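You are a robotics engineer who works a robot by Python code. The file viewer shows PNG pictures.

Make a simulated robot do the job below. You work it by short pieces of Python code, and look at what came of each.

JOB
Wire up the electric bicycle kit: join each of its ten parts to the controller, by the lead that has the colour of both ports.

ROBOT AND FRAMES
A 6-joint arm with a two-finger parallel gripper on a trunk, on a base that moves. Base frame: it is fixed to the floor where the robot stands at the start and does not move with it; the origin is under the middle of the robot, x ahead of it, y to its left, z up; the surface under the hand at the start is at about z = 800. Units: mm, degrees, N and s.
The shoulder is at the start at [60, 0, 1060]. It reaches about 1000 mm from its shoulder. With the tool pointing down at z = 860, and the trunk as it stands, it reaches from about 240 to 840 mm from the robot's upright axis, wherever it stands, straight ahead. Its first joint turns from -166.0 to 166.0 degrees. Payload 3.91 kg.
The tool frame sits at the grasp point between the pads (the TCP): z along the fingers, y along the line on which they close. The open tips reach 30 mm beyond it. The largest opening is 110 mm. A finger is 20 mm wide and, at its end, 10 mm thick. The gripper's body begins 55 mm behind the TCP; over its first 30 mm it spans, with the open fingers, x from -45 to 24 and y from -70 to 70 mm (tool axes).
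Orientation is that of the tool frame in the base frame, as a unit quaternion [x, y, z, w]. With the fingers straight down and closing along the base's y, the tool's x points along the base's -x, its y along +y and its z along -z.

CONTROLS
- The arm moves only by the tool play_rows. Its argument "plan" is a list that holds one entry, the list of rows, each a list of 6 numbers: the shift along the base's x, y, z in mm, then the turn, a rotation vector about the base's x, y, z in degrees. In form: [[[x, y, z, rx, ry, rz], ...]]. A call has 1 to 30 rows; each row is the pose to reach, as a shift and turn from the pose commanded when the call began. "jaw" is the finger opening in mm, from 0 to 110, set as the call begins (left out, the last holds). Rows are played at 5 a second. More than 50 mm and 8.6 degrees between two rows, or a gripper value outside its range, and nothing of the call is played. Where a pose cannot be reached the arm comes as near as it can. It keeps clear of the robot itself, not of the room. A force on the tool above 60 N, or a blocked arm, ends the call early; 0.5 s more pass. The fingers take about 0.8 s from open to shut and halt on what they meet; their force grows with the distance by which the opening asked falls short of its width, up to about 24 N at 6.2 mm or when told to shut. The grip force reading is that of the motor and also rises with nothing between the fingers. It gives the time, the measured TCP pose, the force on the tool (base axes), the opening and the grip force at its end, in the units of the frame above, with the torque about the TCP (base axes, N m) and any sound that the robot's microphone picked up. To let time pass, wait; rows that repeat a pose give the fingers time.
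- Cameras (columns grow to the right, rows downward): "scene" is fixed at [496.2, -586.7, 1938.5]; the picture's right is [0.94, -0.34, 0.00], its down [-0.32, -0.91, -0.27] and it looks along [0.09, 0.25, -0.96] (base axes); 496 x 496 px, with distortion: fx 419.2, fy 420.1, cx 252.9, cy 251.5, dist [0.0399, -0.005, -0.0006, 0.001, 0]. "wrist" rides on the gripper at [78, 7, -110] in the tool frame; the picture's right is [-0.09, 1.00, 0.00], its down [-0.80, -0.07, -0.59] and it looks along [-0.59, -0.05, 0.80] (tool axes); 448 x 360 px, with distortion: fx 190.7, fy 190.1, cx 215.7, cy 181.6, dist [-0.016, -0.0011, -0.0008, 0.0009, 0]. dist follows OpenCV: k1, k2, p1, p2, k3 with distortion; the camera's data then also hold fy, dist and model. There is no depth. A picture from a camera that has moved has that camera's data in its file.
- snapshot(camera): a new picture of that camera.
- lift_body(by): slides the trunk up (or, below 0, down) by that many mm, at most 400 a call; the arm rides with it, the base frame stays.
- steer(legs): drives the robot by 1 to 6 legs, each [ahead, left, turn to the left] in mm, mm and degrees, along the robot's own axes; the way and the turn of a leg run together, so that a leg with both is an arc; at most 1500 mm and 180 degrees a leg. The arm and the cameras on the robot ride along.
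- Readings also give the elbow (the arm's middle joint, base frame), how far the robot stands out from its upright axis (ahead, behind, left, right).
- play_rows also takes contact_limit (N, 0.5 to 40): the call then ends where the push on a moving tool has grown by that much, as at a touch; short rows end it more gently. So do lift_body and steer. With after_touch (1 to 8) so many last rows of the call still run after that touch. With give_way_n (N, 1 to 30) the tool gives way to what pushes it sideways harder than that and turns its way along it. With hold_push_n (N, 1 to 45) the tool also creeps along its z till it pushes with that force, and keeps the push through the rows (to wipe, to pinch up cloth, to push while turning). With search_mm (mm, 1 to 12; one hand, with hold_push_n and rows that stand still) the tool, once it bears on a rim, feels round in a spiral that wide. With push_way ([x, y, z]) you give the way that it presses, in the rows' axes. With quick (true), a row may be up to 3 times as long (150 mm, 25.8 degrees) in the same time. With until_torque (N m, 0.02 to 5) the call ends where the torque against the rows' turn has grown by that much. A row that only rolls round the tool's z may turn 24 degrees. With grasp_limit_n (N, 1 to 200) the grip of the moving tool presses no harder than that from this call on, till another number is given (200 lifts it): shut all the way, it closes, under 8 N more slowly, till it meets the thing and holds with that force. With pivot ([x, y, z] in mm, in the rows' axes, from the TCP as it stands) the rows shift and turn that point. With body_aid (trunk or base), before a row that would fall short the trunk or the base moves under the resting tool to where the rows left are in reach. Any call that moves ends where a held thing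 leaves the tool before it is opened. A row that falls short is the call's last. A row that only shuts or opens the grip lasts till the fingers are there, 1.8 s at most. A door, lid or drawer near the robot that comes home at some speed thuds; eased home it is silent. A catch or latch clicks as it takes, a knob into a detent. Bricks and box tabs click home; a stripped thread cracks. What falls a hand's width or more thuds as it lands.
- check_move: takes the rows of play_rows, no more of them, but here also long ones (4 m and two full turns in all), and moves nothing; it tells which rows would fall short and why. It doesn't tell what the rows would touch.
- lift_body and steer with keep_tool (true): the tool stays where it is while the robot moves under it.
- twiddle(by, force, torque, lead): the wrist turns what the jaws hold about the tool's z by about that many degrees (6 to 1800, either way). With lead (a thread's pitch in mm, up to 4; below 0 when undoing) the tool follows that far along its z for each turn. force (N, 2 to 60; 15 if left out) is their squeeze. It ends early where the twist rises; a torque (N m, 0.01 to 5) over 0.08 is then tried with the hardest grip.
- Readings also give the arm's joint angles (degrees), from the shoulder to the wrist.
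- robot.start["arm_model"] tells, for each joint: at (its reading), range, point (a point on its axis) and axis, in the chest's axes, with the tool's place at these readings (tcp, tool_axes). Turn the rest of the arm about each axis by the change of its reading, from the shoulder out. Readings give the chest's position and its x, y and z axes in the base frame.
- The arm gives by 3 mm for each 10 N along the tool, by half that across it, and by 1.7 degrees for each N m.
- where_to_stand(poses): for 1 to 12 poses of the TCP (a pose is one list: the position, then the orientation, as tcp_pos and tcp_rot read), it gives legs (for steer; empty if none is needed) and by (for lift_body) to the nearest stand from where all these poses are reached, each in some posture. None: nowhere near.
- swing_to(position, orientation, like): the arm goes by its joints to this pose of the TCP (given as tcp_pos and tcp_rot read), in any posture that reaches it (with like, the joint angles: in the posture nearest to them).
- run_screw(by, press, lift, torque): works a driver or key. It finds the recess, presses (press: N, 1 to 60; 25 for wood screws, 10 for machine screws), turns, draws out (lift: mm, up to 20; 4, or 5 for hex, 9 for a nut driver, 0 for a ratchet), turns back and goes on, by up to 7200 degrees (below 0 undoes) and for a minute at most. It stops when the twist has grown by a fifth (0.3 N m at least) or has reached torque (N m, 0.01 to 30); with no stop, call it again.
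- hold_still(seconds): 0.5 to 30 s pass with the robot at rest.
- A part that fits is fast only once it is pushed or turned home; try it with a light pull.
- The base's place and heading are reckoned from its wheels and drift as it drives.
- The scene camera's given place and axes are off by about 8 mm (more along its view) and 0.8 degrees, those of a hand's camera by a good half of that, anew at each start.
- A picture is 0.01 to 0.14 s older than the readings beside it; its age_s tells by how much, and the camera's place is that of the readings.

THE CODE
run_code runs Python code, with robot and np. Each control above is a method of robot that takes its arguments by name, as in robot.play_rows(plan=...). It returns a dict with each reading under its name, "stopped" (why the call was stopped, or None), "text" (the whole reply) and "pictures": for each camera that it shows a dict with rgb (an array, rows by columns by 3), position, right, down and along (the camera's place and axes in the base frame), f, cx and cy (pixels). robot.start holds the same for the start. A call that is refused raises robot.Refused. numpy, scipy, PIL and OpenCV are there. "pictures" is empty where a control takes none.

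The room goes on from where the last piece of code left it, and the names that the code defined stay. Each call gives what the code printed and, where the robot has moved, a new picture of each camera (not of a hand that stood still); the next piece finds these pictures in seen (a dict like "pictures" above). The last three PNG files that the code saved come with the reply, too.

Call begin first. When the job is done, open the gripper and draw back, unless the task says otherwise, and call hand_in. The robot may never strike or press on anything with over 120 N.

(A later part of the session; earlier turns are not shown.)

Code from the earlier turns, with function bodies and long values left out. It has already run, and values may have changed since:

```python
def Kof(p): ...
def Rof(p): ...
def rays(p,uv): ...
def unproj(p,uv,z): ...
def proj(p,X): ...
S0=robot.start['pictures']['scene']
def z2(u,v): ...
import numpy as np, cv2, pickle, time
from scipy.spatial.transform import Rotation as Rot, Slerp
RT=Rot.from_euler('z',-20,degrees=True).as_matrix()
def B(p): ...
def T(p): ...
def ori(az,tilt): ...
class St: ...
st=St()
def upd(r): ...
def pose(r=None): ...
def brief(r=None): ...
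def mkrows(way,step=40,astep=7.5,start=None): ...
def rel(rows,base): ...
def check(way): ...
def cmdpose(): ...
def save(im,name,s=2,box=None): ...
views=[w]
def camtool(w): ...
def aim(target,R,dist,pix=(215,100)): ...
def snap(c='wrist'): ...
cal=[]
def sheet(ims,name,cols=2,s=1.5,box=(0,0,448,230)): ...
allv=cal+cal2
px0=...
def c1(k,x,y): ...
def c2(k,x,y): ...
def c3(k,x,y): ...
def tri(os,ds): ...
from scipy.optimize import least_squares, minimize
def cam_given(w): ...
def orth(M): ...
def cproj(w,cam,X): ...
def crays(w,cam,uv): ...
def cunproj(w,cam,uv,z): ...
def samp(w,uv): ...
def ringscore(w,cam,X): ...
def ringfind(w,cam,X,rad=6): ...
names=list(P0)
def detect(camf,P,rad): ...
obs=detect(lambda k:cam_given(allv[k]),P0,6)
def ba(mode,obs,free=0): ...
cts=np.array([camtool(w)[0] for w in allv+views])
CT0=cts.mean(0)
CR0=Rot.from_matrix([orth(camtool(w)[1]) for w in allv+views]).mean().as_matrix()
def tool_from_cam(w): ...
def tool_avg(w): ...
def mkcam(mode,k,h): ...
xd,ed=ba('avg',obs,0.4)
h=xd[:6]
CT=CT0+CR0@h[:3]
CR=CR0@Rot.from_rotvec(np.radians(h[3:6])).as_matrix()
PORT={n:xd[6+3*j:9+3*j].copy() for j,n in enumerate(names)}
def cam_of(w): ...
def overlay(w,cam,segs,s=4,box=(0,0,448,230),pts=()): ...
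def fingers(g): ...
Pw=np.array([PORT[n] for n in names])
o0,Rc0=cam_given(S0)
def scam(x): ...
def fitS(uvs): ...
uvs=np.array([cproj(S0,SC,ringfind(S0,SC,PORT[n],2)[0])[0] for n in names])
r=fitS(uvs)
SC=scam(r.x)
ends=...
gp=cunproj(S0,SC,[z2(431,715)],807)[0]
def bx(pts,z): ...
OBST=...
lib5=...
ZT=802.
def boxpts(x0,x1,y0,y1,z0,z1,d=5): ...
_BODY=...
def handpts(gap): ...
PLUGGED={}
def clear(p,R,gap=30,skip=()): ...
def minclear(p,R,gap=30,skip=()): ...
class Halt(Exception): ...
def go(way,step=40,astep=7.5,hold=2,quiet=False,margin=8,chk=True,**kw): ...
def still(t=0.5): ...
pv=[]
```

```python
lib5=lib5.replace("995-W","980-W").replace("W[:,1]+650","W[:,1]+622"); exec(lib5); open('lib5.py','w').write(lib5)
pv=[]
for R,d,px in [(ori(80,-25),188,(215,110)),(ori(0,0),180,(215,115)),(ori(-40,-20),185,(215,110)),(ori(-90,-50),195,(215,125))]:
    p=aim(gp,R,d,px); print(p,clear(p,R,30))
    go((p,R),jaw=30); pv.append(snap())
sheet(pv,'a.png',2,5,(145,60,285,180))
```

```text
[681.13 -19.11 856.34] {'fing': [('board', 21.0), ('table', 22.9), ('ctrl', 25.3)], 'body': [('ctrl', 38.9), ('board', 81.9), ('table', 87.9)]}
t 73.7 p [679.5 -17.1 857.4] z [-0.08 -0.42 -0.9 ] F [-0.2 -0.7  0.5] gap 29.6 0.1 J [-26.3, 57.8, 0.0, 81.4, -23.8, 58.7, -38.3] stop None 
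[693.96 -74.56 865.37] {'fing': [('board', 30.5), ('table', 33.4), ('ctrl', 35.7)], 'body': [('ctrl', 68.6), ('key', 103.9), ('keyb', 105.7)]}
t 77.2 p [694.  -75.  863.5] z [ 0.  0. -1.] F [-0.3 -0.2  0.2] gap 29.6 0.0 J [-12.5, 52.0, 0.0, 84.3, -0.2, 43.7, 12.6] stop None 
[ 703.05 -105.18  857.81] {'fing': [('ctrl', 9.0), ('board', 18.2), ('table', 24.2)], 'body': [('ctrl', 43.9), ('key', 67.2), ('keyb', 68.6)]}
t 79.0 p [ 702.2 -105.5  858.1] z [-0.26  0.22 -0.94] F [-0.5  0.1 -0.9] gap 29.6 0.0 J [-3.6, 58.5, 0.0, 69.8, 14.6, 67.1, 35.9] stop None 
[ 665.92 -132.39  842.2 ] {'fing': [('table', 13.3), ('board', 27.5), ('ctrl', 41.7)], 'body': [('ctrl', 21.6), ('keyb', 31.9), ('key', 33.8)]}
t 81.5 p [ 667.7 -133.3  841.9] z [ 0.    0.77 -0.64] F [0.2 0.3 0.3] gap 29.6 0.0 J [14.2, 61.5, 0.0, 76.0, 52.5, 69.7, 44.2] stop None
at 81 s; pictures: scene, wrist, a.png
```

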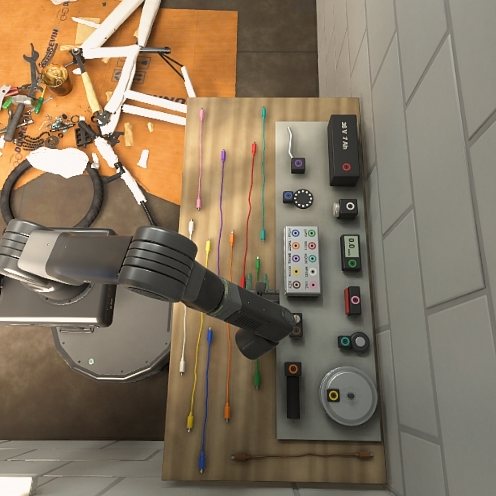

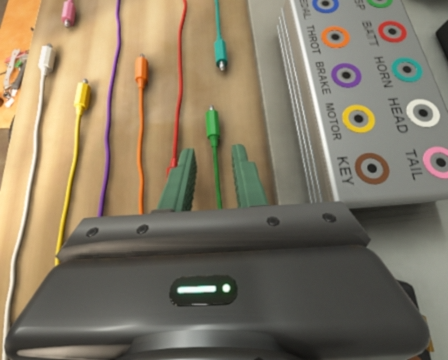

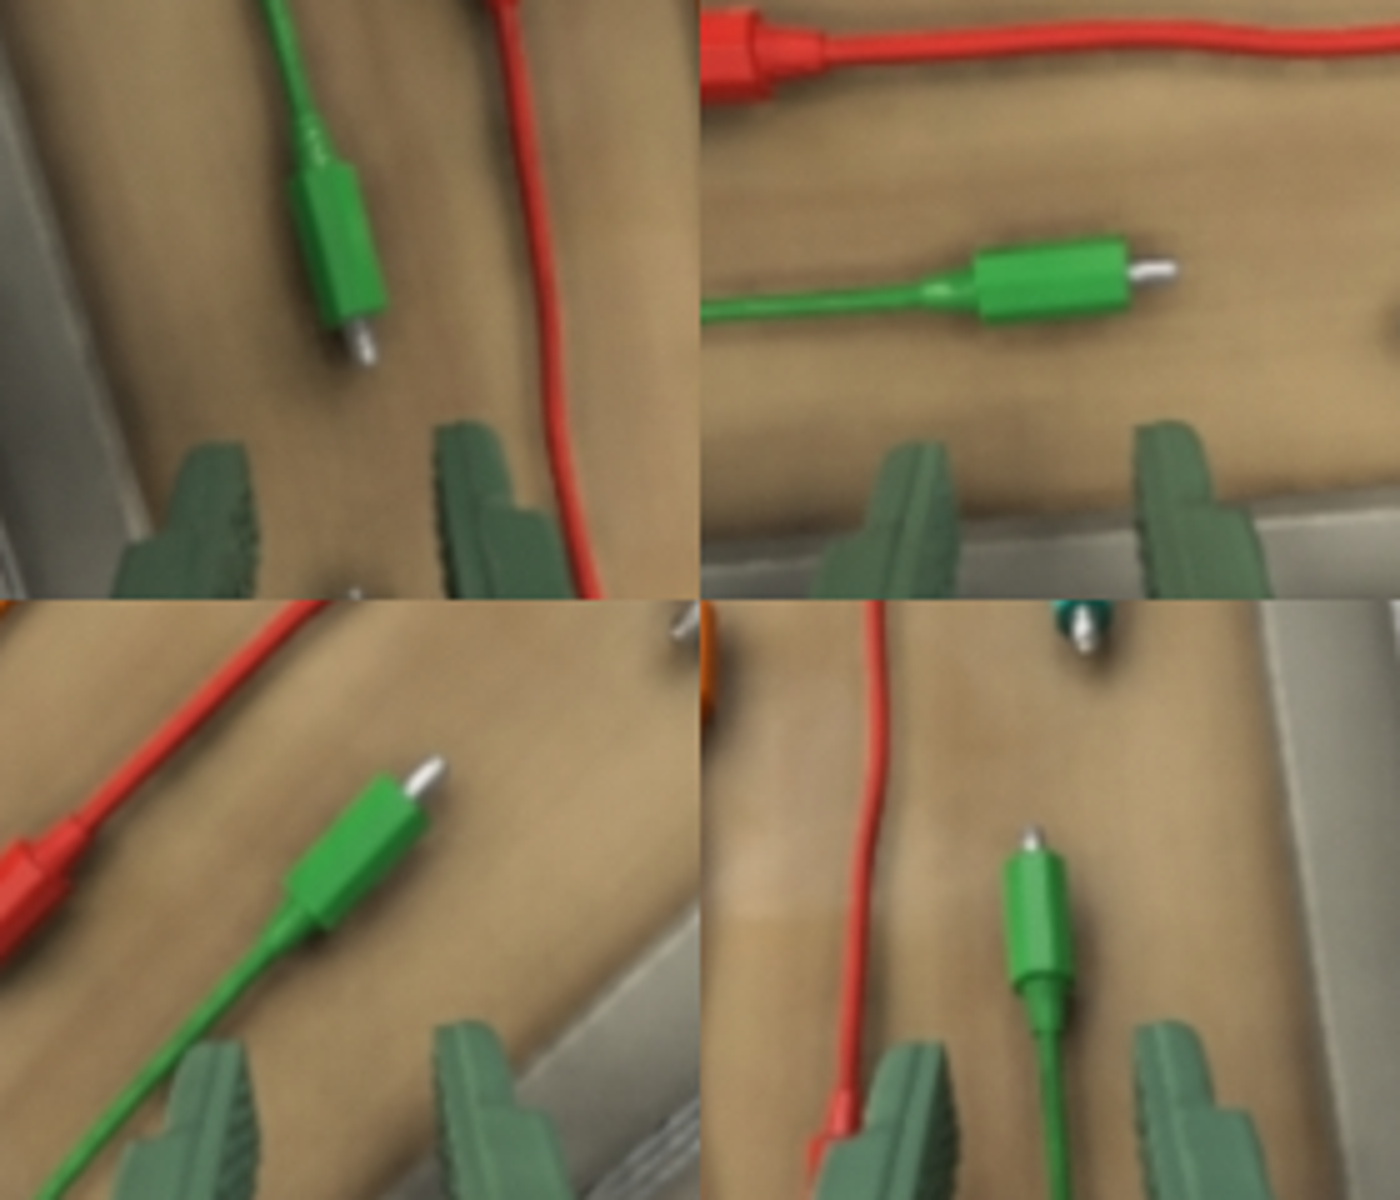

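```python
def cc(k,x,y): return (145+(x-(k%2)*700+.5)/5-.5,60+(y-(k//2)*600+.5)/5-.5)
cl={'tip':[(372,364),(1180,269),(443,760),(1031,826)],'front':[(357,316),(1129,271),(408,797),(1033,862)],'rear':[(324,172),(977,287),(307,905),(1044,985)],'boot':[(310,115),(915,295),(268,945),(1047,1035)]}
cams=[cam_of(w) for w in pv]
KP={}
for n,c in cl.items():
    X,e=tri([cm[0] for cm in cams],[crays(w,cm,[cc(k,*c[k])])[0] for k,(w,cm) in enumerate(zip(pv,cams))]); KP[n]=X; print(n,X,np.round(e,1))
lib6=r'''
GEO=dict(r=6.8,L=26.,pin=9.5,rp=2.3,boot=11.,rb0=4.,rb1=2.9,rc=2.1)
_c=np.arange(20)*np.pi/10
def circ(c,a,r):
    e1=np.cross(a,[0.3,0.2,0.9] if abs(a[2])<.8 else [1,0,0]); e1/=np.linalg.norm(e1); e2=np.cross(a,e1)
    return c+r*(np.outer(np.cos(_c),e1)+np.outer(np.sin(_c),e2))
def parts(F,a,G=None):
    """F: centre of the body's front face; a: unit axis toward the pin"""
    G=G or GEO
    return dict(body=np.vstack([circ(F,a,G['r']),circ(F-a*G['L'],a,G['r'])]),
      boot=np.vstack([circ(F-a*G['L'],a,G['rb0']),circ(F-a*(G['L']+G['boot']),a,G['rb1'])]),
      cab=np.vstack([circ(F-a*(G['L']+G['boot']),a,G['rc']),circ(F-a*(G['L']+G['boot']+8),a,G['rc'])]),
      pin=np.vstack([circ(F,a,G['rp']),circ(F+a*(G['pin']-1.2),a,G['rp']),circ(F+a*G['pin'],a,G['rp']*.5)]))
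def hull(q):
    return q[cv2.convexHull(q.astype(np.float32),returnPoints=False)[:,0]]
def sdf(H,P):
    E=np.roll(H,-1,0)-H; n=np.linalg.norm(E,axis=1); k=n>1e-6; N=np.c_[E[k,1],-E[k,0]]/n[k,None]
    d=P@N.T-(H[k]*N).sum(1)
    if ((H.mean(0)-H[k])*N).sum()>0: d=-d
    return d.max(1)
def plugsegs(w,cam,F,a,G=None):
    return [hull(cproj(w,cam,P)) for k,P in parts(F,a,G).items() if k!='cab']
def drawplug(w,cam,F,a,s=6,half=45,G=None,extra=(),col=(255,0,255)):
    c=cproj(w,cam,F-a*13)[0]; x0=int(np.clip(c[0]-half,0,w['rgb'].shape[1]-2*half)); y0=int(np.clip(c[1]-half,0,w['rgb'].shape[0]-2*half))
    im=cv2.resize(w['rgb'][y0:y0+2*half,x0:x0+2*half],None,fx=s,fy=s,interpolation=cv2.INTER_CUBIC); raw=im.copy()
    for H in plugsegs(w,cam,F,a,G):
        cv2.polylines(im,[np.round(((H-[x0,y0]+.5)*s-.5)*16).astype(np.int32)],True,col,1,cv2.LINE_AA,4)
    for P,cl in extra:
        cv2.polylines(im,[np.round(((cproj(w,cam,P)-[x0,y0]+.5)*s-.5)*16).astype(np.int32)],False,cl,1,cv2.LINE_AA,4)
    cv2.putText(raw,'%d,%d x%d'%(x0,y0,s),(3,14),0,.45,(255,255,255),1)
    return np.hstack([raw,im])
def chroma(v):
    v=v.astype(float)+12; l=np.log(v); m=l.mean(-1,keepdims=True)
    return np.concatenate([l-m,0.25*m],-1)
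class Patch:
    """per-pixel share of the plug's colour round a first guess"""
    def __init__(s,w,cam,F,a,reach=7,mask=None):
        s.w,s.cam=w,cam
        H={k:hull(cproj(w,cam,P)) for k,P in parts(F,a).items()}
        al=np.vstack(list(H.values())); lo=np.maximum(al.min(0)-reach,0).astype(int); hi=np.minimum(al.max(0)+reach,np.array(w['rgb'].shape[1::-1])-1).astype(int)
        P=np.stack(np.meshgrid(np.arange(lo[0],hi[0]+1),np.arange(lo[1],hi[1]+1)),-1).reshape(-1,2).astype(float)
        db=sdf(H['body'],P); da=np.minimum(db,sdf(H['boot'],P)); dc=sdf(H['cab'],P); dp=sdf(H['pin'],P)
        V=w['rgb'][P[:,1].astype(int),P[:,0].astype(int)].astype(float); C=chroma(V)
        ok=np.ones(len(P),bool) if mask is None else mask(P)
        fg=(db<-min(2.2,-db.min()*.5))&ok; bg=(np.minimum(np.minimum(da,dc),dp)>2.5)&(da<reach)&ok
        def km(X,k):
            X=X.astype(np.float32); k=min(k,len(X)); cv2.setRNGSeed(0)
            _,l,c=cv2.kmeans(X,k,None,(3,20,.01),2,cv2.KMEANS_PP_CENTERS); n=np.bincount(l[:,0],minlength=k)
            return c[n>=0.06*len(X)]
        cf=km(V[fg],4); cb=km(V[bg],8)
        dd=np.linalg.norm(chroma(cb)[:,None]-chroma(cf)[None],axis=2).min(1)
        if (dd>0.1).any(): cb=cb[dd>0.1]
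        # best mixture of one plug colour and one background colour
        D=cf[:,None]-cb[None]; D=D.reshape(-1,3); Bc=np.tile(cb,(len(cf),1))
        t=np.clip(((V[:,None]-Bc[None])*D[None]).sum(2)/(D*D).sum(1),0,1)
        e=((V[:,None]-Bc[None]-t[...,None]*D[None])**2).sum(2)
        wt=np.exp(-(e-e.min(1,keepdims=True))/(2*6.**2)); s.al=(wt*t).sum(1)/wt.sum(1)
        k=(da<reach-2)&((dc>2.5)|(da<1))&ok&((dp>1.5)|(db<-2))
        s.P,s.al=P[k],s.al[k]
    def res(s,F,a,G=None):
        pr=parts(F,a,G); d=np.minimum(sdf(hull(cproj(s.w,s.cam,pr['body'])),s.P),np.minimum(sdf(hull(cproj(s.w,s.cam,pr['boot'])),s.P),sdf(hull(cproj(s.w,s.cam,pr['cab'])),s.P)))
        return 1/(1+np.exp(np.clip(d/0.5,-30,30)))-s.al
def axis(az,el=0):
    az,el=np.radians([az,el]); return np.array([np.cos(az)*np.cos(el),np.sin(az)*np.cos(el),np.sin(el)])
'''
exec(lib6); open('lib6.py','w').write(lib6)
x=np.r_[KP['front'],90,0,6.8,26,11,4,2.9]
for it in range(2):
    GEO.update(r=x[5],L=x[6])
    pt=[Patch(w,cm,x[:3],axis(x[3],x[4])) for w,cm in zip(pv,cams)]
    def GG(x): return dict(GEO,r=x[5],L=x[6],boot=x[7],rb0=x[8],rb1=x[9])
    r=least_squares(lambda x:np.concatenate([p.res(x[:3],axis(x[3],x[4]),GG(x)) for p in pt]),x,loss='soft_l1',f_scale=.3,diff_step=None)
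    x=r.x; print(x)
ims=[drawplug(w,cm,x[:3],axis(x[3],x[4]),6,32,GG(x)) for w,cm in zip(pv,cams)]
sheet(ims,'a.png',2,1,None)
```

```text
tip [667.5  -49.28 807.18] [0.7 0.5 0.5 0.2]
front [667.49 -58.12 807.65] [0.4 0.2 0.2 0.2]
rear [667.61 -84.56 807.09] [0.7 0.8 0.2 0.2]
boot [667.6  -95.05 807.42] [1.2 1.5 0.5 0.2]
[667.43 -58.95 808.54  91.47   3.41   6.32  25.37  11.01   4.81   2.54]
[667.35 -58.99 808.42  91.6    3.6    6.21  25.33  11.01   4.7    2.49]
at 81 s; pictures: a.png
```

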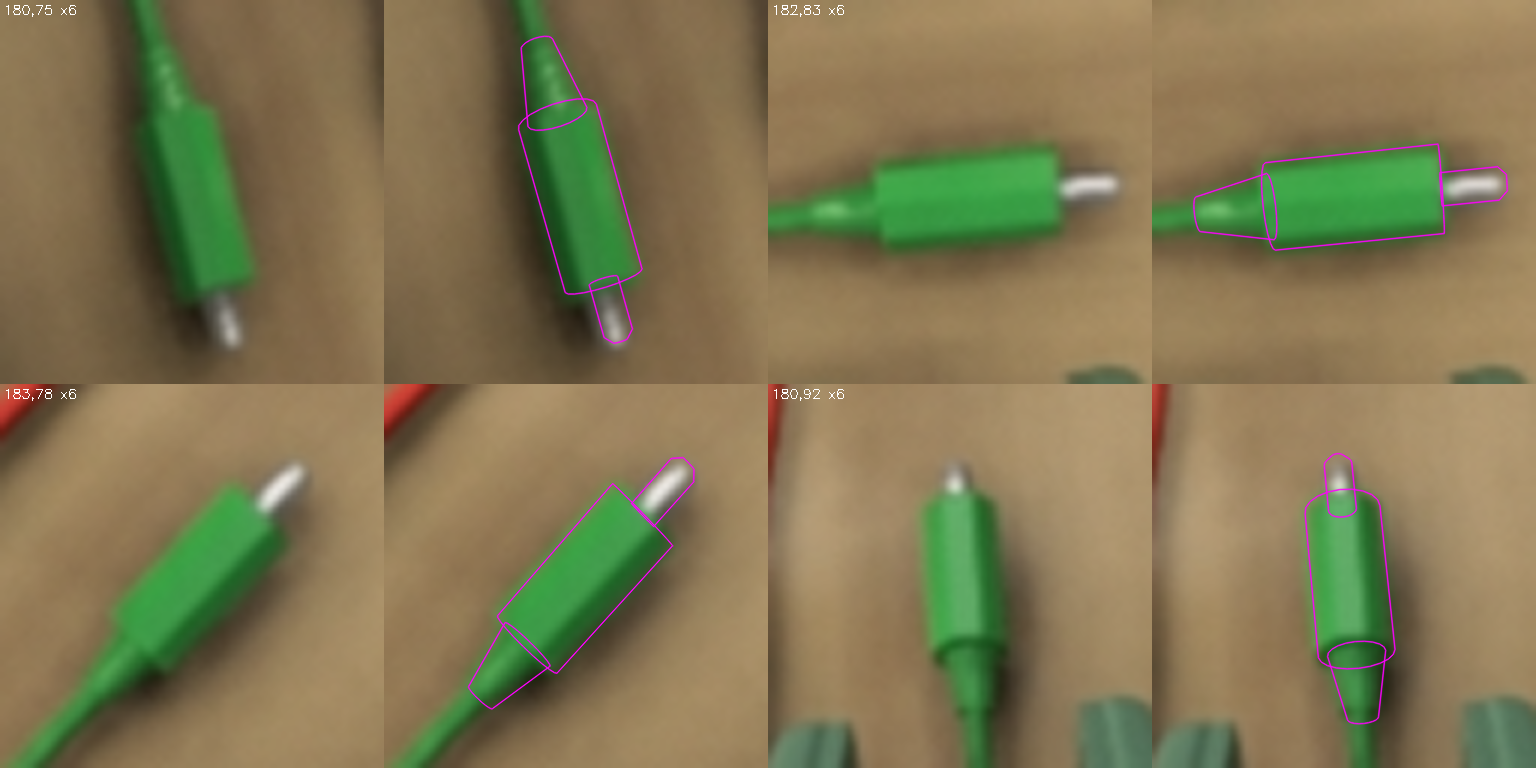

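```python
lib7=r'''
GEO.update(r=6.6,L=26.,pin=9.,rp=2.2,boot=10.5,rb0=4.3,rb1=2.9,rc=2.1)
ZA=807.3
class Patch(Patch):
    def __init__(s,w,cam,F,a,reach=7,mask=None):
        s.w,s.cam=w,cam
        H={k:hull(cproj(w,cam,P)) for k,P in parts(F,a).items()}
        al=np.vstack(list(H.values())); lo=np.maximum(al.min(0)-reach,0).astype(int); hi=np.minimum(al.max(0)+reach,np.array(w['rgb'].shape[1::-1])-1).astype(int)
        P=np.stack(np.meshgrid(np.arange(lo[0],hi[0]+1),np.arange(lo[1],hi[1]+1)),-1).reshape(-1,2).astype(float)
        db=sdf(H['body'],P); da=np.minimum(db,sdf(H['boot'],P)); dc=sdf(H['cab'],P); dp=sdf(H['pin'],P)
        V=w['rgb'][P[:,1].astype(int),P[:,0].astype(int)].astype(float)
        ok=np.ones(len(P),bool) if mask is None else mask(P)
        fg=(db<db.min()*.3)&ok; bg=(np.minimum(np.minimum(da,dc),dp)>2.0)&(da<reach)&ok
        cf=np.median(V[fg],0); cb=np.median(V[bg],0); s.cf,s.cb=cf,cb
        A=np.linalg.lstsq(np.c_[cf,cb],V.T,rcond=None)[0].T
        al=np.clip(A[:,0],0,None)/np.maximum(np.clip(A,0,None).sum(1),.2)
        top=np.percentile(al[fg],15); s.al=np.clip(al/max(top,.5),0,1)
        k=(da<reach-2)&((dc>2.5)|(da<1))&ok&((dp>1.5)|(db<-2))
        s.P,s.al=P[k],s.al[k]
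def fitlying(ws,F,az,z=None,its=3):
    ws=ws if isinstance(ws,list) else [ws]; z=ZA if z is None else z
    x=np.r_[F[0],F[1],az]
    for it in range(its):
        pt=[Patch(w,w.get('cam') or cam_of(w),np.r_[x[:2],z],axis(x[2]),reach=11 if it==0 else 7) for w in ws]
        r=least_squares(lambda x:np.concatenate([p.res(np.r_[x[:2],z],axis(x[2])) for p in pt]),x,loss='soft_l1',f_scale=.3); x=r.x
    return np.r_[x[:2],z],x[2],float(np.sqrt((r.fun**2).mean()))
'''
exec(lib7); open('lib7.py','w').write(lib7)
ims=[]
for w,cm in zip(pv,cams):
    F,az,e=fitlying(w,KP['front']+[2,-2,0],85); print(F,az,e); ims.append(drawplug(w,cm,F,axis(az),6,32))
sheet(ims,'a.png',2,1,None)
```

```text
[668.12 -57.69 807.3 ] 90.44609477726502 0.0669739303078711
[667.84 -58.87 807.3 ] 90.54615257558507 0.06440087670594362
[667.27 -58.85 807.3 ] 91.17301190779486 0.07282902672083502
[667.17 -59.19 807.3 ] 91.51242624931105 0.05998006678378042
at 81 s; pictures: a.png
```

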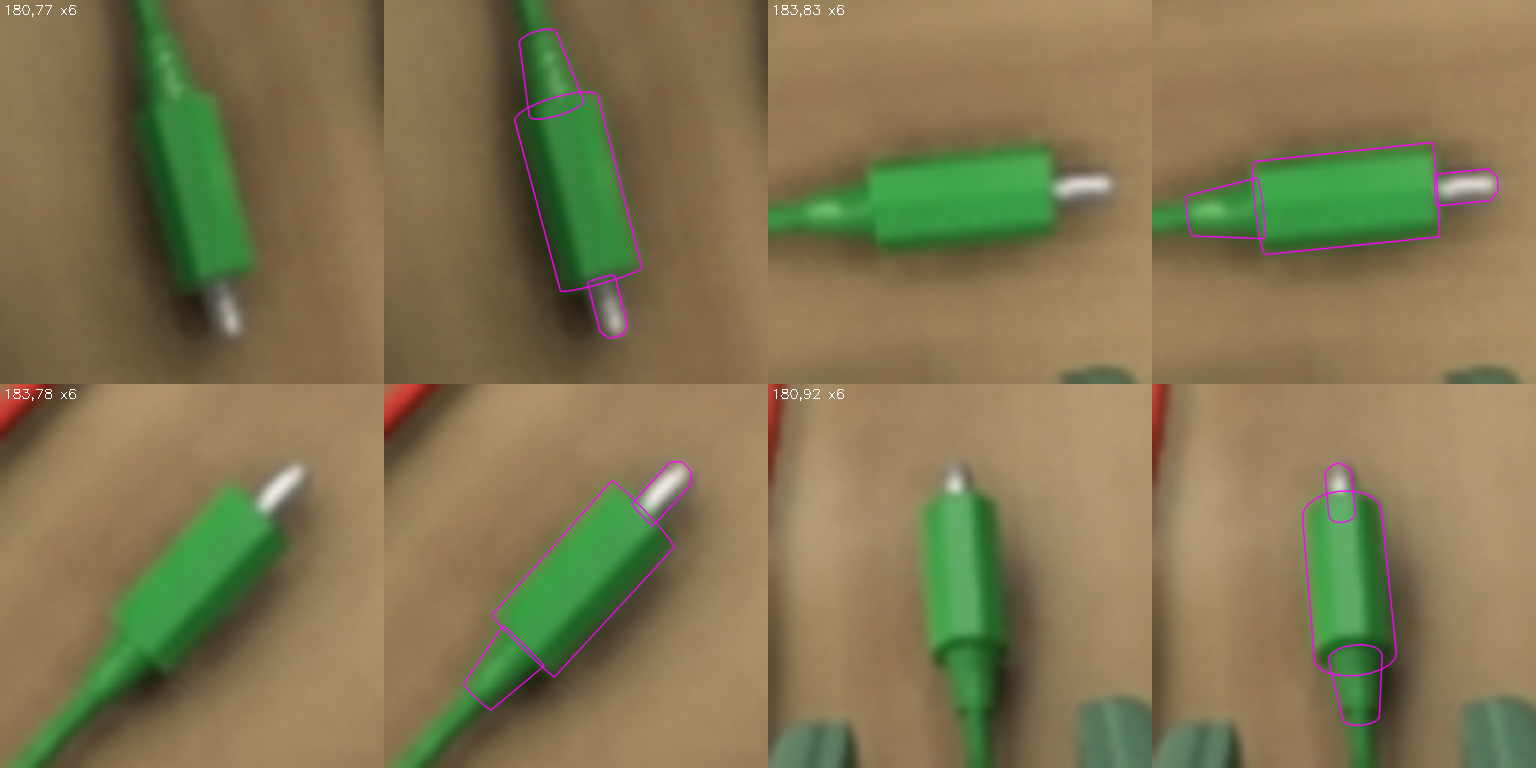

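```python
lib8=r'''
AM=robot.start['arm_model']; JI=[0,1,3,4,5,6]
def fk(q,chest=None):
    Rr=np.eye(3); t=np.zeros(3); pts=[]
    for k,i in enumerate(JI):
        ax=np.array(AM['axis'][i]); pt=np.array(AM['point'][i])
        pts.append((Rr@pt+t,Rr@ax))
        Ri=Rot.from_rotvec(ax/np.linalg.norm(ax)*np.radians(q[k]-AM['at'][i])).as_matrix()
        t=Rr@(pt-Ri@pt)+t; Rr=Rr@Ri
    cp,cA=chest or (np.array(st.last['chest position']),np.array(st.last['chest axes']).T)
    M=RT.T@cA
    return T(cp)+M@(Rr@np.array(AM['tcp'])+t), M@Rr@np.array(AM['tool_axes']).T, [(T(cp)+M@a,M@b) for a,b in pts]
def qnow(): return np.array(st.last['joint angles'])[JI]
def ik(p,R,q0=None,dz=0):
    ch=(np.array(st.last['chest position'])+[0,0,dz],np.array(st.last['chest axes']).T)
    def f(q):
        a,b,_=fk(q,ch); return np.r_[a-p,3*Rot.from_matrix(b@R.T).as_rotvec(degrees=True)]
    r=least_squares(f,qnow() if q0 is None else q0); return r.x,np.linalg.norm(r.fun)
CORNER=np.array([-10,0,30.])
def grasp_pose(F,az,alpha=35,s=16,up=0.,zc=None):
    R=ori(az+180,-(90-alpha)); c=np.array(F,float)-axis(az)*s; c[2]=(ZT+0.8 if zc is None else zc)+up
    return c-R@CORNER,R
'''
exec(lib8); open('lib8.py','w').write(lib8)
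ZT=800.8
print(fk(qnow())[0],pose()[0])
F=np.array([667.5,-58.7,ZA]); az=90.8
for al in (35,40): 
    p,R=grasp_pose(F,az,al); print(al,p,clear(p,R,26))
Ft=R.T@(F-p); print(Ft)
for dz in (0,-100,-180):
    print('dz',dz)
    for n in ['c_green','c_brown','p_red','p_green','p_blue','p_orange','p_yellow','p_purple']:
        R=ori(0,35); p=PORT[n]-R@Ft; q,e=ik(p,R,np.array([0,55,80,0,30,0.]),dz); print('  ',n,q.round(),round(e,1))
    for Fp,azp in [(F,90),((490,100,807),-90),((600,-100,807),180),((640,-300,807),-135),((480,-360,807),-90),((620,-560,807),180)]:
        p,R=grasp_pose(Fp,azp,35); q,e=ik(p,R,np.array([0,55,80,0,70,0.]),dz); print('   pick',Fp,azp,q.round(),round(e,1))
```

```text
[ 666.69 -133.08  843.76] [ 667.65 -133.29  841.9 ]
35 [667.99 -93.54 827.  ] {'fing': [('table', 0.8), ('board', 21.0), ('ctrl', 41.0)], 'body': [('ctrl', 0.7), ('board', 15.8), ('table', 22.6)]}
40 [667.95 -91.25 828.54] {'fing': [('table', 0.8), ('board', 21.8), ('ctrl', 41.1)], 'body': [('ctrl', 0.9), ('board', 23.6), ('table', 30.6)]}
[ 4.65  0.   38.59]
dz 0
   c_green [ -12.   54.   93. -106.    7.  116.] 0.0
   c_brown [-5. 49. 95. -2.  0.  6.] 8.2
   p_red [-32.  67.  53. -33.  34.  56.] 0.0
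   p_green [-10.  63.  68. -22.  15.  30.] 0.0
   p_blue [ -28.   55.   96. -101.   16.  124.] 0.0
   p_orange [ 21.  51.  81.  41.  18. -57.] 0.0
   p_yellow [ 22.  60.  60.  27.  29. -42.] 0.0
   p_purple [-39.  61.  79. -63.  24.  94.] 0.0
   pick [667.5 -58.7 807.3] 90 [12. 65. 76. 58. 70. 41.] 0.0
   pick (490, 100, 807) -90 [-60.  67.  84. -25.  80. -14.] 0.0
   pick (600, -100, 807) 180 [ -8.  74.  58.   7. 103.   6.] 0.0
   pick (640, -300, 807) -135 [ -2.  73.  68. -34.  86. -25.] 0.0
   pick (480, -360, 807) -90 [  10.   63.  127. -106.   57.   11.] 0.0
   pick (620, -560, 807) 180 [ 30. 103.  -4. -31. 128. -39.] 0.0
dz -100
   c_green [-20.  44.  89. -39.  18.  54.] 0.0
   c_brown [ -6.  38.  96. -17.  11.  22.] 0.0
   p_red [-33.  60.  49. -27.  43.  48.] 0.0
   p_green [-10.  54.  65. -13.  26.  20.] 0.0
   p_blue [-33.  44.  94. -59.  21.  84.] 0.0
   p_orange [ 20.  41.  82.  27.  26. -41.] 0.0
   p_yellow [ 22.  52.  59.  21.  38. -35.] 0.0
   p_purple [-41.  51.  76. -44.  32.  75.] 0.0
   pick [667.5 -58.7 807.3] 90 [11. 53. 78. 56. 75. 50.] 0.0
   pick (490, 100, 807) -90 [-60.  56.  87. -25.  89. -18.] 0.0
   pick (600, -100, 807) 180 [ -8.  64.  60.   7. 110.   7.] 0.0
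   pick (640, -300, 807) -135 [ -2.  63.  71. -34.  92. -30.] 0.0
   pick (480, -360, 807) -90 [  7.  45. 131. -94.  55.  -6.] 0.0
   pick (620, -560, 807) 180 [ 30.  90.   8. -31. 128. -39.] 0.0
dz -180
   c_green [-21.  37.  83. -25.  29.  39.] 0.0
   c_brown [-6. 30. 91. -8. 24. 13.] 0.0
   p_red [-33.  56.  43. -23.  53.  42.] 0.0
   p_green [-10.  49.  61. -10.  36.  17.] 0.0
   p_blue [-35.  37.  88. -39.  31.  64.] 0.0
   p_orange [ 20.  34.  79.  20.  35. -33.] 0.0
   p_yellow [ 22.  47.  55.  17.  46. -31.] 0.0
   p_purple [-41.  45.  72. -35.  41.  64.] 0.0
   pick [667.5 -58.7 807.3] 90 [11. 44. 78. 55. 80. 57.] 0.0
   pick (490, 100, 807) -90 [-60.  47.  86. -25.  97. -22.] 0.0
   pick (600, -100, 807) 180 [ -8.  57.  59.   7. 118.   8.] 0.0
   pick (640, -300, 807) -135 [ -2.  56.  70. -35.  99. -34.] 0.0
   pick (480, -360, 807) -90 [  4.  30. 129. -80.  56. -25.] 0.0
   pick (620, -560, 807) 180 [ 30.  85.   6. -35. 134. -44.] 0.0
at 81 s; pictures: none, as the robot has not moved
```

```python
go([((660,-120,900),ori(-90,-30)),((640,-90,1080),ori(-90,-10))])
r=upd(robot.lift_body(by=-140)); brief(); print(r['chest position'])
def top_pose(F,az,up=0,tilt=10,s=13,zc=None):
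    R=ori(az+180,-tilt); c=np.array(F,float)-axis(az)*s; c[2]=(ZT+1.0 if zc is None else zc)+up+10*np.sin(np.radians(abs(tilt)))
    return c-R@[0,0,30.],R
p,R=top_pose(F,az,25,25); print(clear(p,R,24)); go((p,R),jaw=24)
w=snap(); F,az,e=fitlying(w,F,az); print(F,az,e); print(clear(*top_pose(F,az,0,25),24))
save(drawplug(w,cam_of(w),F,axis(az)),'a.png',1)
```

```text
t 83.6 p [ 638.   -89.8 1080.9] z [-0.01  0.17 -0.99] F [0.2 0.5 1. ] gap 29.6 0.1 J [-7.9, 26.6, 0.0, 83.9, 10.4, 68.7, 94.1] stop None 
t 85.8 p [637.7 -88.  941.2] z [-0.    0.17 -0.99] F [ 0.  -0.4 -0.5] gap 29.6 0.0 J [-7.9, 26.7, 0.0, 84.1, 10.5, 68.4, 94.0] stop None 
[63.7, -152.3, 922.1]
{'fing': [('table', 26.0), ('board', 33.5), ('ctrl', 42.7)], 'body': [('ctrl', 43.1), ('board', 83.8), ('keyb', 87.8)]}
t 87.0 p [664.5 -84.1 855.5] z [ 0.    0.42 -0.91] F [-0.7 -0.2 -0.5] gap 23.7 0.1 J [-1.2, 37.7, 0.0, 82.5, 28.4, 62.3, 76.4] stop None 
[666.75 -58.78 807.3 ] 90.5572920660827 0.1136321323940446
{'fing': [('table', 1.0), ('board', 27.0), ('ctrl', 43.5)], 'body': [('ctrl', 18.2), ('board', 59.0), ('table', 66.0)]}
at 87 s; pictures: scene, wrist, a.png
```

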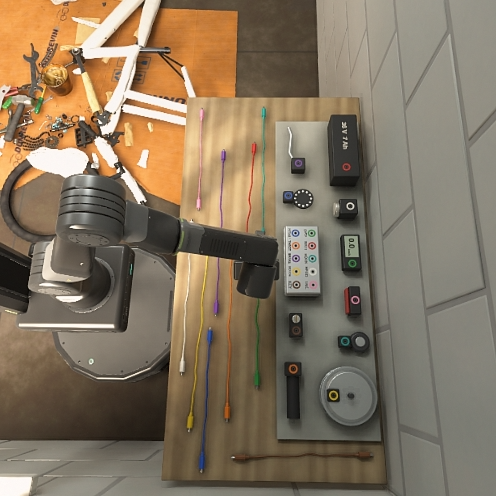

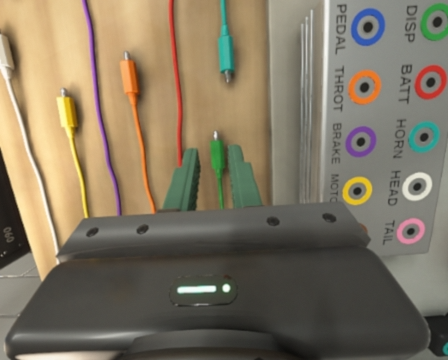

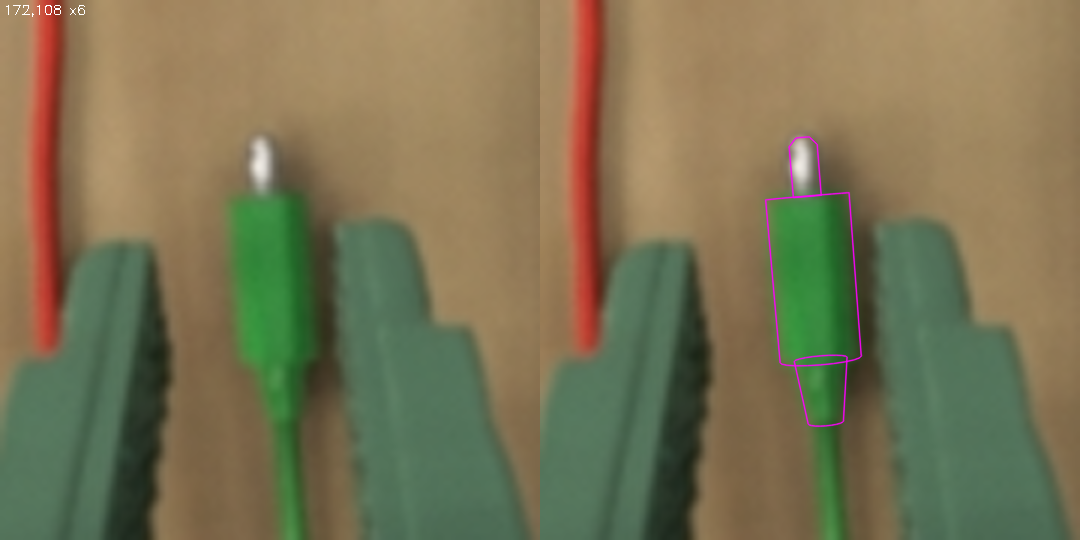

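```python
def lowest(r=None):
    p,R=pose(r); g=(r or st.last)['finger_gap']
    return min((p+R@[x,y,30])[2] for x in (-10,10) for y in (-g/2,g/2))
p,R=top_pose(F,az,5,25); go((p,R),margin=2); print(lowest())
r=go((p-[0,0,10],R),step=0.7,hold=0,margin=None,contact_limit=2.5); print(r['text']); print(lowest())
still(); brief(); print(lowest())
```

```text
t 87.7 p [668.4 -84.5 839. ] z [-0.01  0.42 -0.91] F [0.3 0.6 1. ] gap 23.7 0.1 J [-1.2, 39.9, 0.0, 82.0, 28.7, 61.5, 75.4] stop None 
807.5227244406796
t 91.8 p [668.9 -84.9 831.8] z [-0.    0.42 -0.91] F [ 0.2 -0.2  0.2] gap 23.7 0.0 J [-1.0, 40.3, 0.0, 82.6, 29.1, 60.1, 74.8] stop stopped in row 16: the force on the tool changed by as much as was asked; the commanded pose now lies on the row's line, as far along as the tool got 
t: 91.8
tcp_pos: [599.5, -308.6, 831.8]
tcp_rot: [0.797, 0.564, 0.177, -0.123]
force: [0.1, -0.2, 0.2]
torque: [-0.03, 0.01, -0.03]
finger_gap: 23.7
grip_force: 0.0
joint angles: [-1.0, 40.3, 0.0, 82.6, 29.1, 60.1, 74.8]
elbow: [345.7, -252.2, 1284.6]
joints allow a turn about the tool's z of: [90.0, -240.0]
trunk travel left (down, up): [-337.0, 203.0]
robot x, y, heading: [55.7, -149.8, -20.1]
stands out: [627.0, 280.0, 280.0, 280.0]
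chest position: [63.9, -152.6, 922.1]
chest axes: [[0.9387, -0.3448, -0.0013], [0.3448, 0.9387, 0.0], [0.0012, -0.0005, 1.0]]
stopped in row 16: the force on the tool changed by as much as was asked; the commanded pose now lies on the row's line, as far along as the tool got
800.3357240666036
t 92.3 p [669.3 -84.7 833.9] z [-0.    0.42 -0.91] F [0.6 0.2 1.1] gap 23.7 0.0 J [-1.1, 40.2, 0.0, 82.7, 29.1, 60.1, 74.9] stop None 
802.4357240666036
at 92 s; pictures: scene, wrist
```

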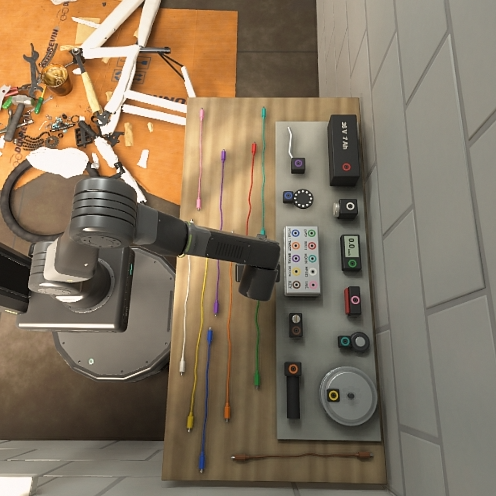

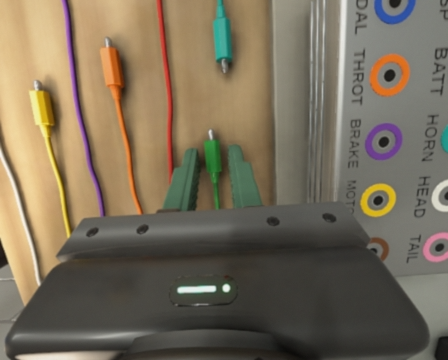

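```python
lib9=r'''
def locate(w,verbose=False,minscore=0.85):
    """refine the camera pose from the free port rings in view; sets w['cam'], w['tp']"""
    cam0=cam_of(w); cam=cam0; used=[]
    for rad in (2,1):
        ob=[]
        for n,P in PORT.items():
            if n in PLUGGED: continue
            if ((P-cam[0])@cam[1])[2]<40: continue
            q=cproj(w,cam,P+np.array([[0,0,0],[11,0,0],[-11,0,0],[0,11,0],[0,-11,0]]))
            if q[:,0].min()<2 or q[:,0].max()>445 or q[:,1].min()<2 or q[:,1].max()>210: continue
            if (cam[0][2]-P[2])/np.linalg.norm(cam[0]-P)<0.33: continue
            X,s=ringfind(w,cam,P,rad)
            if s>minscore and np.linalg.norm(X-P)<4: ob.append((n,cproj(w,cam,X)[0],s))
        if not ob: break
        Pw=np.array([PORT[o[0]] for o in ob]); uv=np.array([o[1] for o in ob])
        mk=lambda x:(cam0[0]+x[:3],Rot.from_rotvec(np.radians(x[3:])).as_matrix()@cam0[1])
        r=least_squares(lambda x:np.r_[(cproj(w,mk(x),Pw)-uv).ravel()/0.15,x[:3]/0.7,x[3:]/0.12],np.zeros(6),loss='soft_l1')
        cam=mk(r.x); used=[o[0] for o in ob]
    if verbose: print('rings',used, (r.x.round(2),np.abs(cproj(w,cam,Pw)-uv).max().round(2)) if used else '')
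    R=cam[1]@CR.T; w['cam']=cam; w['tp']=(cam[0]-R@CT,R); w['used']=used
    return w
def look(verbose=False): return locate(snap(),verbose)
def move_true(w,p,R=None,**kw):
    """go so that the pose measured in picture w becomes (p,R)"""
    pm,Rm=pose(); pt,Rt=w['tp']
    R2=Rm if R is None else R@Rt.T@Rm
    return go((pm+(np.array(p)-pt),R2),**kw)
def nudge(d,**kw):
    p,R=pose(); return go((p+np.array(d,float),R),**kw)
def jaw(g,n=5,**kw):
    r=upd(robot.play_rows(plan=[[[0]*6]*n],jaw=g,**kw)); return r
def lowz(w,g=None):
    p,R=w['tp']; g=g or st.last['finger_gap']
    return min((p+R@[x,y,30])[2] for x in (-10,10) for y in (-g/2,g/2))
'''
exec(lib9); open('lib9.py','w').write(lib9)
w=look(True); print(w['tp'][0],lowz(w))
nudge([0,0,0.7],margin=None)
jaw(0,7); brief()
w=look(True); print(w['tp'][0],lowz(w)); F,az,e=fitlying(w,F,az); print(F,az,e)
save(drawplug(w,w['cam'],F,axis(az)),'a.png',1)
```

```text
rings ['c_orange', 'c_purple'] (array([ 0.13,  0.29, -0.58,  0.  ,  0.01,  0.02]), np.float64(0.05))
[668.38 -84.84 832.31] 800.8560346482852
t 93.0 p [669.  -84.8 833.6] z [-0.    0.42 -0.91] F [-0.5 -0.5 -0.1] gap 23.7 0.1 J [-1.1, 40.2, 0.0, 82.8, 29.1, 60.0, 74.9] stop None 
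t 95.0 p [667.2 -85.2 832.3] z [-0.    0.43 -0.9 ] F [0.5 0.6 0.4] gap 11.4 24.1 J [-0.9, 40.3, 0.0, 82.7, 29.6, 60.3, 74.5] stop None 
rings ['c_orange', 'c_purple'] (array([ 0.32, -0.16,  0.  , -0.03, -0.02,  0.01]), np.float64(0.04))
[667.95 -85.04 832.08] 800.6763084194544
[666.73 -58.64 807.3 ] 91.71131685014755 0.13306354275605695
at 95 s; pictures: scene, wrist, a.png
```

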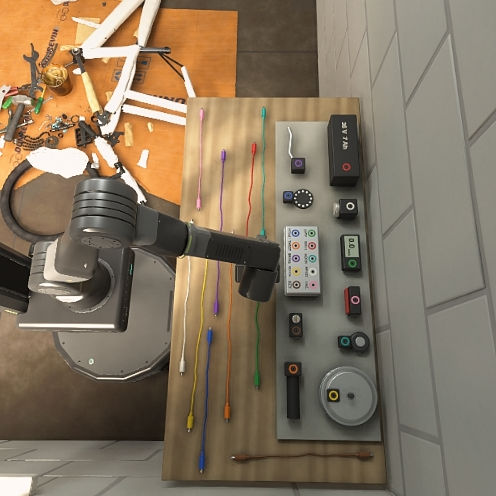

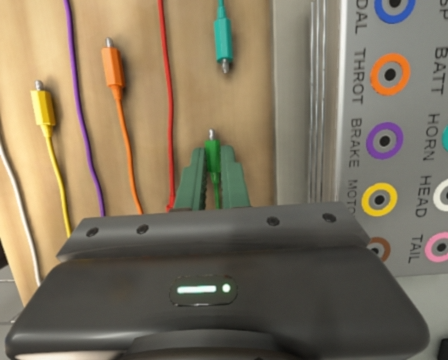

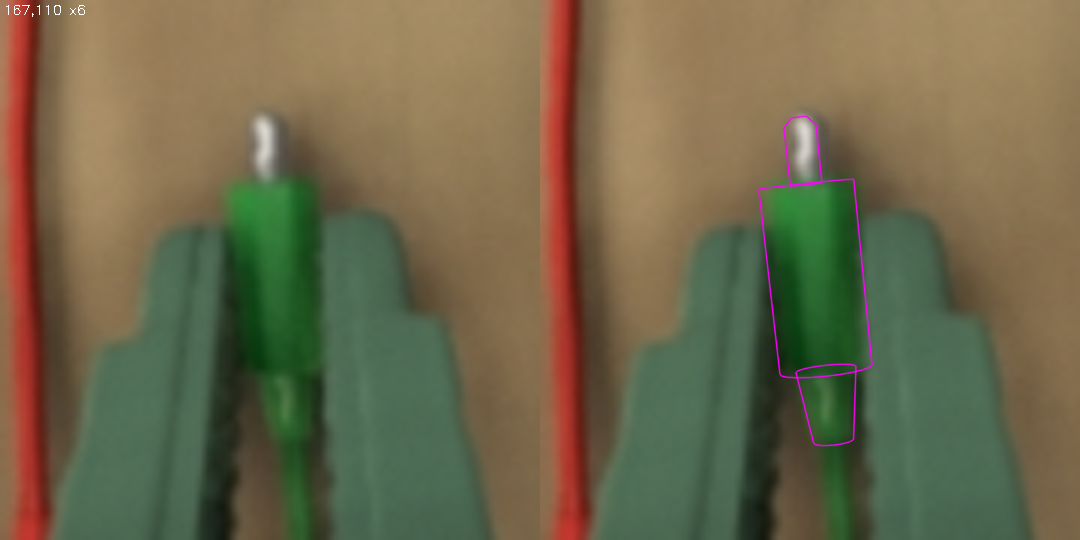

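```python
def shift_to(w,F,az,F2,az2,lift=10,via=None,op=24):
    pt,Rt=w['tp']; pm,Rm=pose(); Rz=Rot.from_euler('z',az2-az,degrees=True).as_matrix()
    p2=np.array(F2,float)+Rz@(pt-F)+(pm-pt); R2=Rz@Rm
    way=[(pm+[0,0,lift],Rm)]+(via or [])+[(p2+[0,0,lift],R2)]
    go(way,step=15,astep=6,margin=0,quiet=True)
    go((p2+[0,0,1.5],R2),step=4,margin=None,quiet=True)
    jaw(op,4); nudge([0,0,25],margin=0,quiet=True)
F2=np.array([672,-62,ZA]); print(clear(*grasp_pose(F2,67,35),24))
shift_to(w,F,az,F2,67)
p,R=grasp_pose(F2,67,35,up=22); go((p,R))
w=look(True); F,az,e=fitlying(w,F2,67); print(F,az,e,clear(*grasp_pose(F,az,35),24))
save(drawplug(w,w['cam'],F,axis(az)),'a.png',1)
```

```text
{'fing': [('table', 0.8), ('board', 28.7), ('ctrl', 49.2)], 'body': [('table', 22.6), ('ctrl', 33.3), ('board', 34.8)]}
t 101.2 p [658.1 -95.  848.7] z [ 0.31  0.76 -0.58] F [1.4 0.9 0.1] gap 24.4 0.0 J [13.2, 40.1, 0.0, 90.2, 66.3, 61.9, 58.6] stop None 
rings ['c_green', 'c_blue', 'c_brown', 'c_red', 'c_teal', 'c_white', 'c_orange', 'c_purple', 'c_yellow'] (array([ 0.38, -0.17, -0.24, -0.05, -0.03, -0.12]), np.float64(0.07))
[668.34 -59.41 807.3 ] 77.81477402602651 0.055273674059895306 {'fing': [('table', 0.8), ('board', 29.6), ('ctrl', 48.2)], 'body': [('ctrl', 19.6), ('table', 22.6), ('board', 30.8)]}
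at 101 s; pictures: scene, wrist, a.png
```

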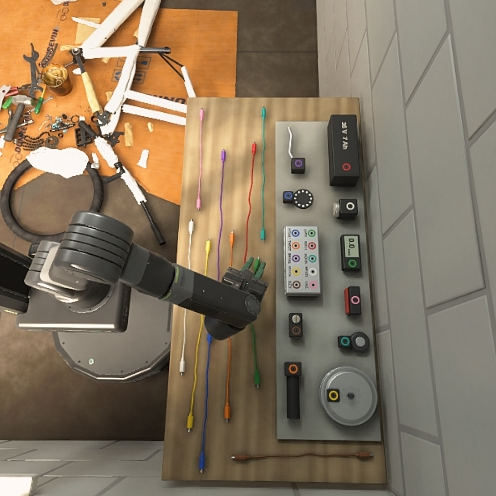

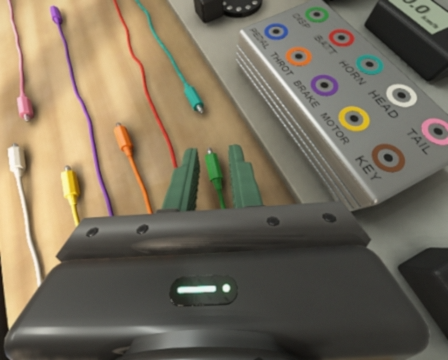

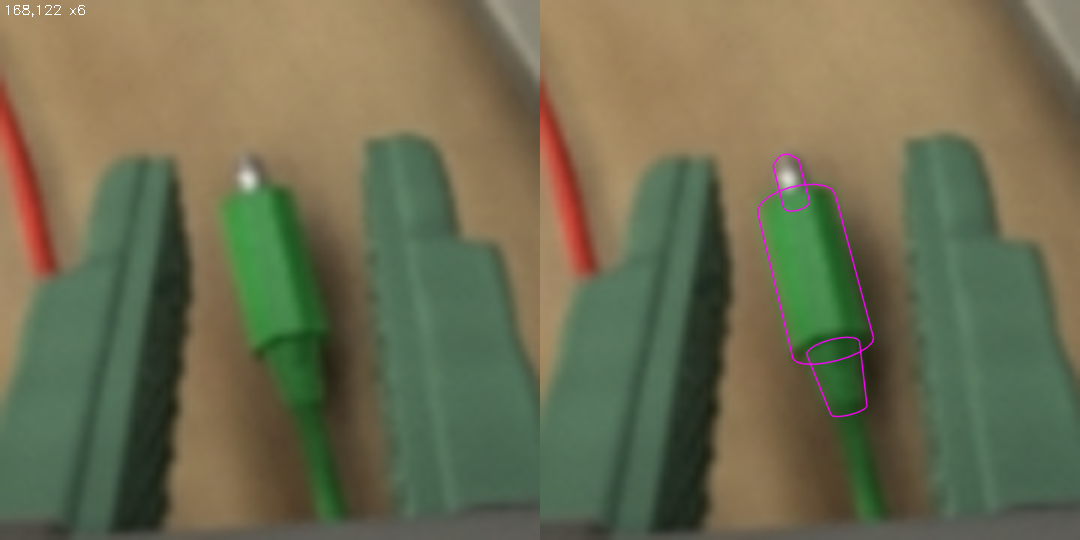

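```python
CORNER=np.array([-10,-0.7,30.])
def touch_down(maxd=9,lim=2.5,step=0.6):
    p,R=pose(); r=go((p-[0,0,maxd],R),step=step,hold=0,margin=None,chk=False,contact_limit=lim,quiet=True)
    return r['stopped'] is not None
def descend_grasp(w,F,az,alpha=35,z=None,s=16,zc=None):
    move_true(w,*grasp_pose(F,az,alpha,s,up=5,zc=zc),margin=2,step=15,quiet=True)
    w=look(); F,az,e=fitlying(w,F,az,z); p,R=grasp_pose(F,az,alpha,s,up=2.5,zc=zc)
    print('pre',F,round(az,1),round(e,3),'corr',(p-w['tp'][0]).round(1),len(w['used']))
    move_true(w,p,R,margin=None,quiet=True)
    hit=touch_down(6); nudge([0,0,0.5],margin=None,chk=False,quiet=True)
    w0=look(); F,az,e=fitlying(w0,F,az,z); print('hit',hit,'low',lowz(w0).round(2),'F',F,round(az,1),len(w0['used']))
    return w0,F,az
def intool(w,F,a):
    p,R=w['tp']; return R.T@(F-p),R.T@a
w0,F,az=descend_grasp(w,F,az)
print(intool(w0,F,axis(az)))
jaw(0,7); brief()
w1=look(True); F1,az1,e=fitlying(w1,F,az); print(lowz(w1),F1,az1,e,intool(w1,F1,axis(az1)))
sheet([drawplug(w0,w0['cam'],F,axis(az),8,35),drawplug(w1,w1['cam'],F1,axis(az1),8,35)],'a.png',1,1,None)
```

```text
pre [668.41 -59.71 807.3 ] 77.6 0.062 corr [ 0.4  0.2 -2.4] 7
hit True low 800.16 F [668.3  -59.85 807.3 ] 77.4 7
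(array([ 5.36, -0.69, 39.53]), array([0.57, 0.  , 0.82]))
t 108.2 p [661.  -94.6 826.8] z [ 0.18  0.8  -0.57] F [-0.6 -0.1 -0.4] gap 11.5 24.4 J [12.7, 45.2, 0.0, 85.5, 61.9, 68.3, 54.6] stop None 
rings ['c_blue', 'c_brown', 'c_red', 'c_teal', 'c_orange', 'c_purple', 'c_yellow'] (array([ 0.38,  1.02, -0.32, -0.07, -0.03,  0.  ]), np.float64(0.11))
800.5638131997212 [667.13 -60.06 807.3 ] 79.3598622060751 0.18744858827017094 (array([ 4.44, -1.45, 38.88]), array([ 0.57, -0.03,  0.82]))
at 108 s; pictures: scene, wrist, a.png
```

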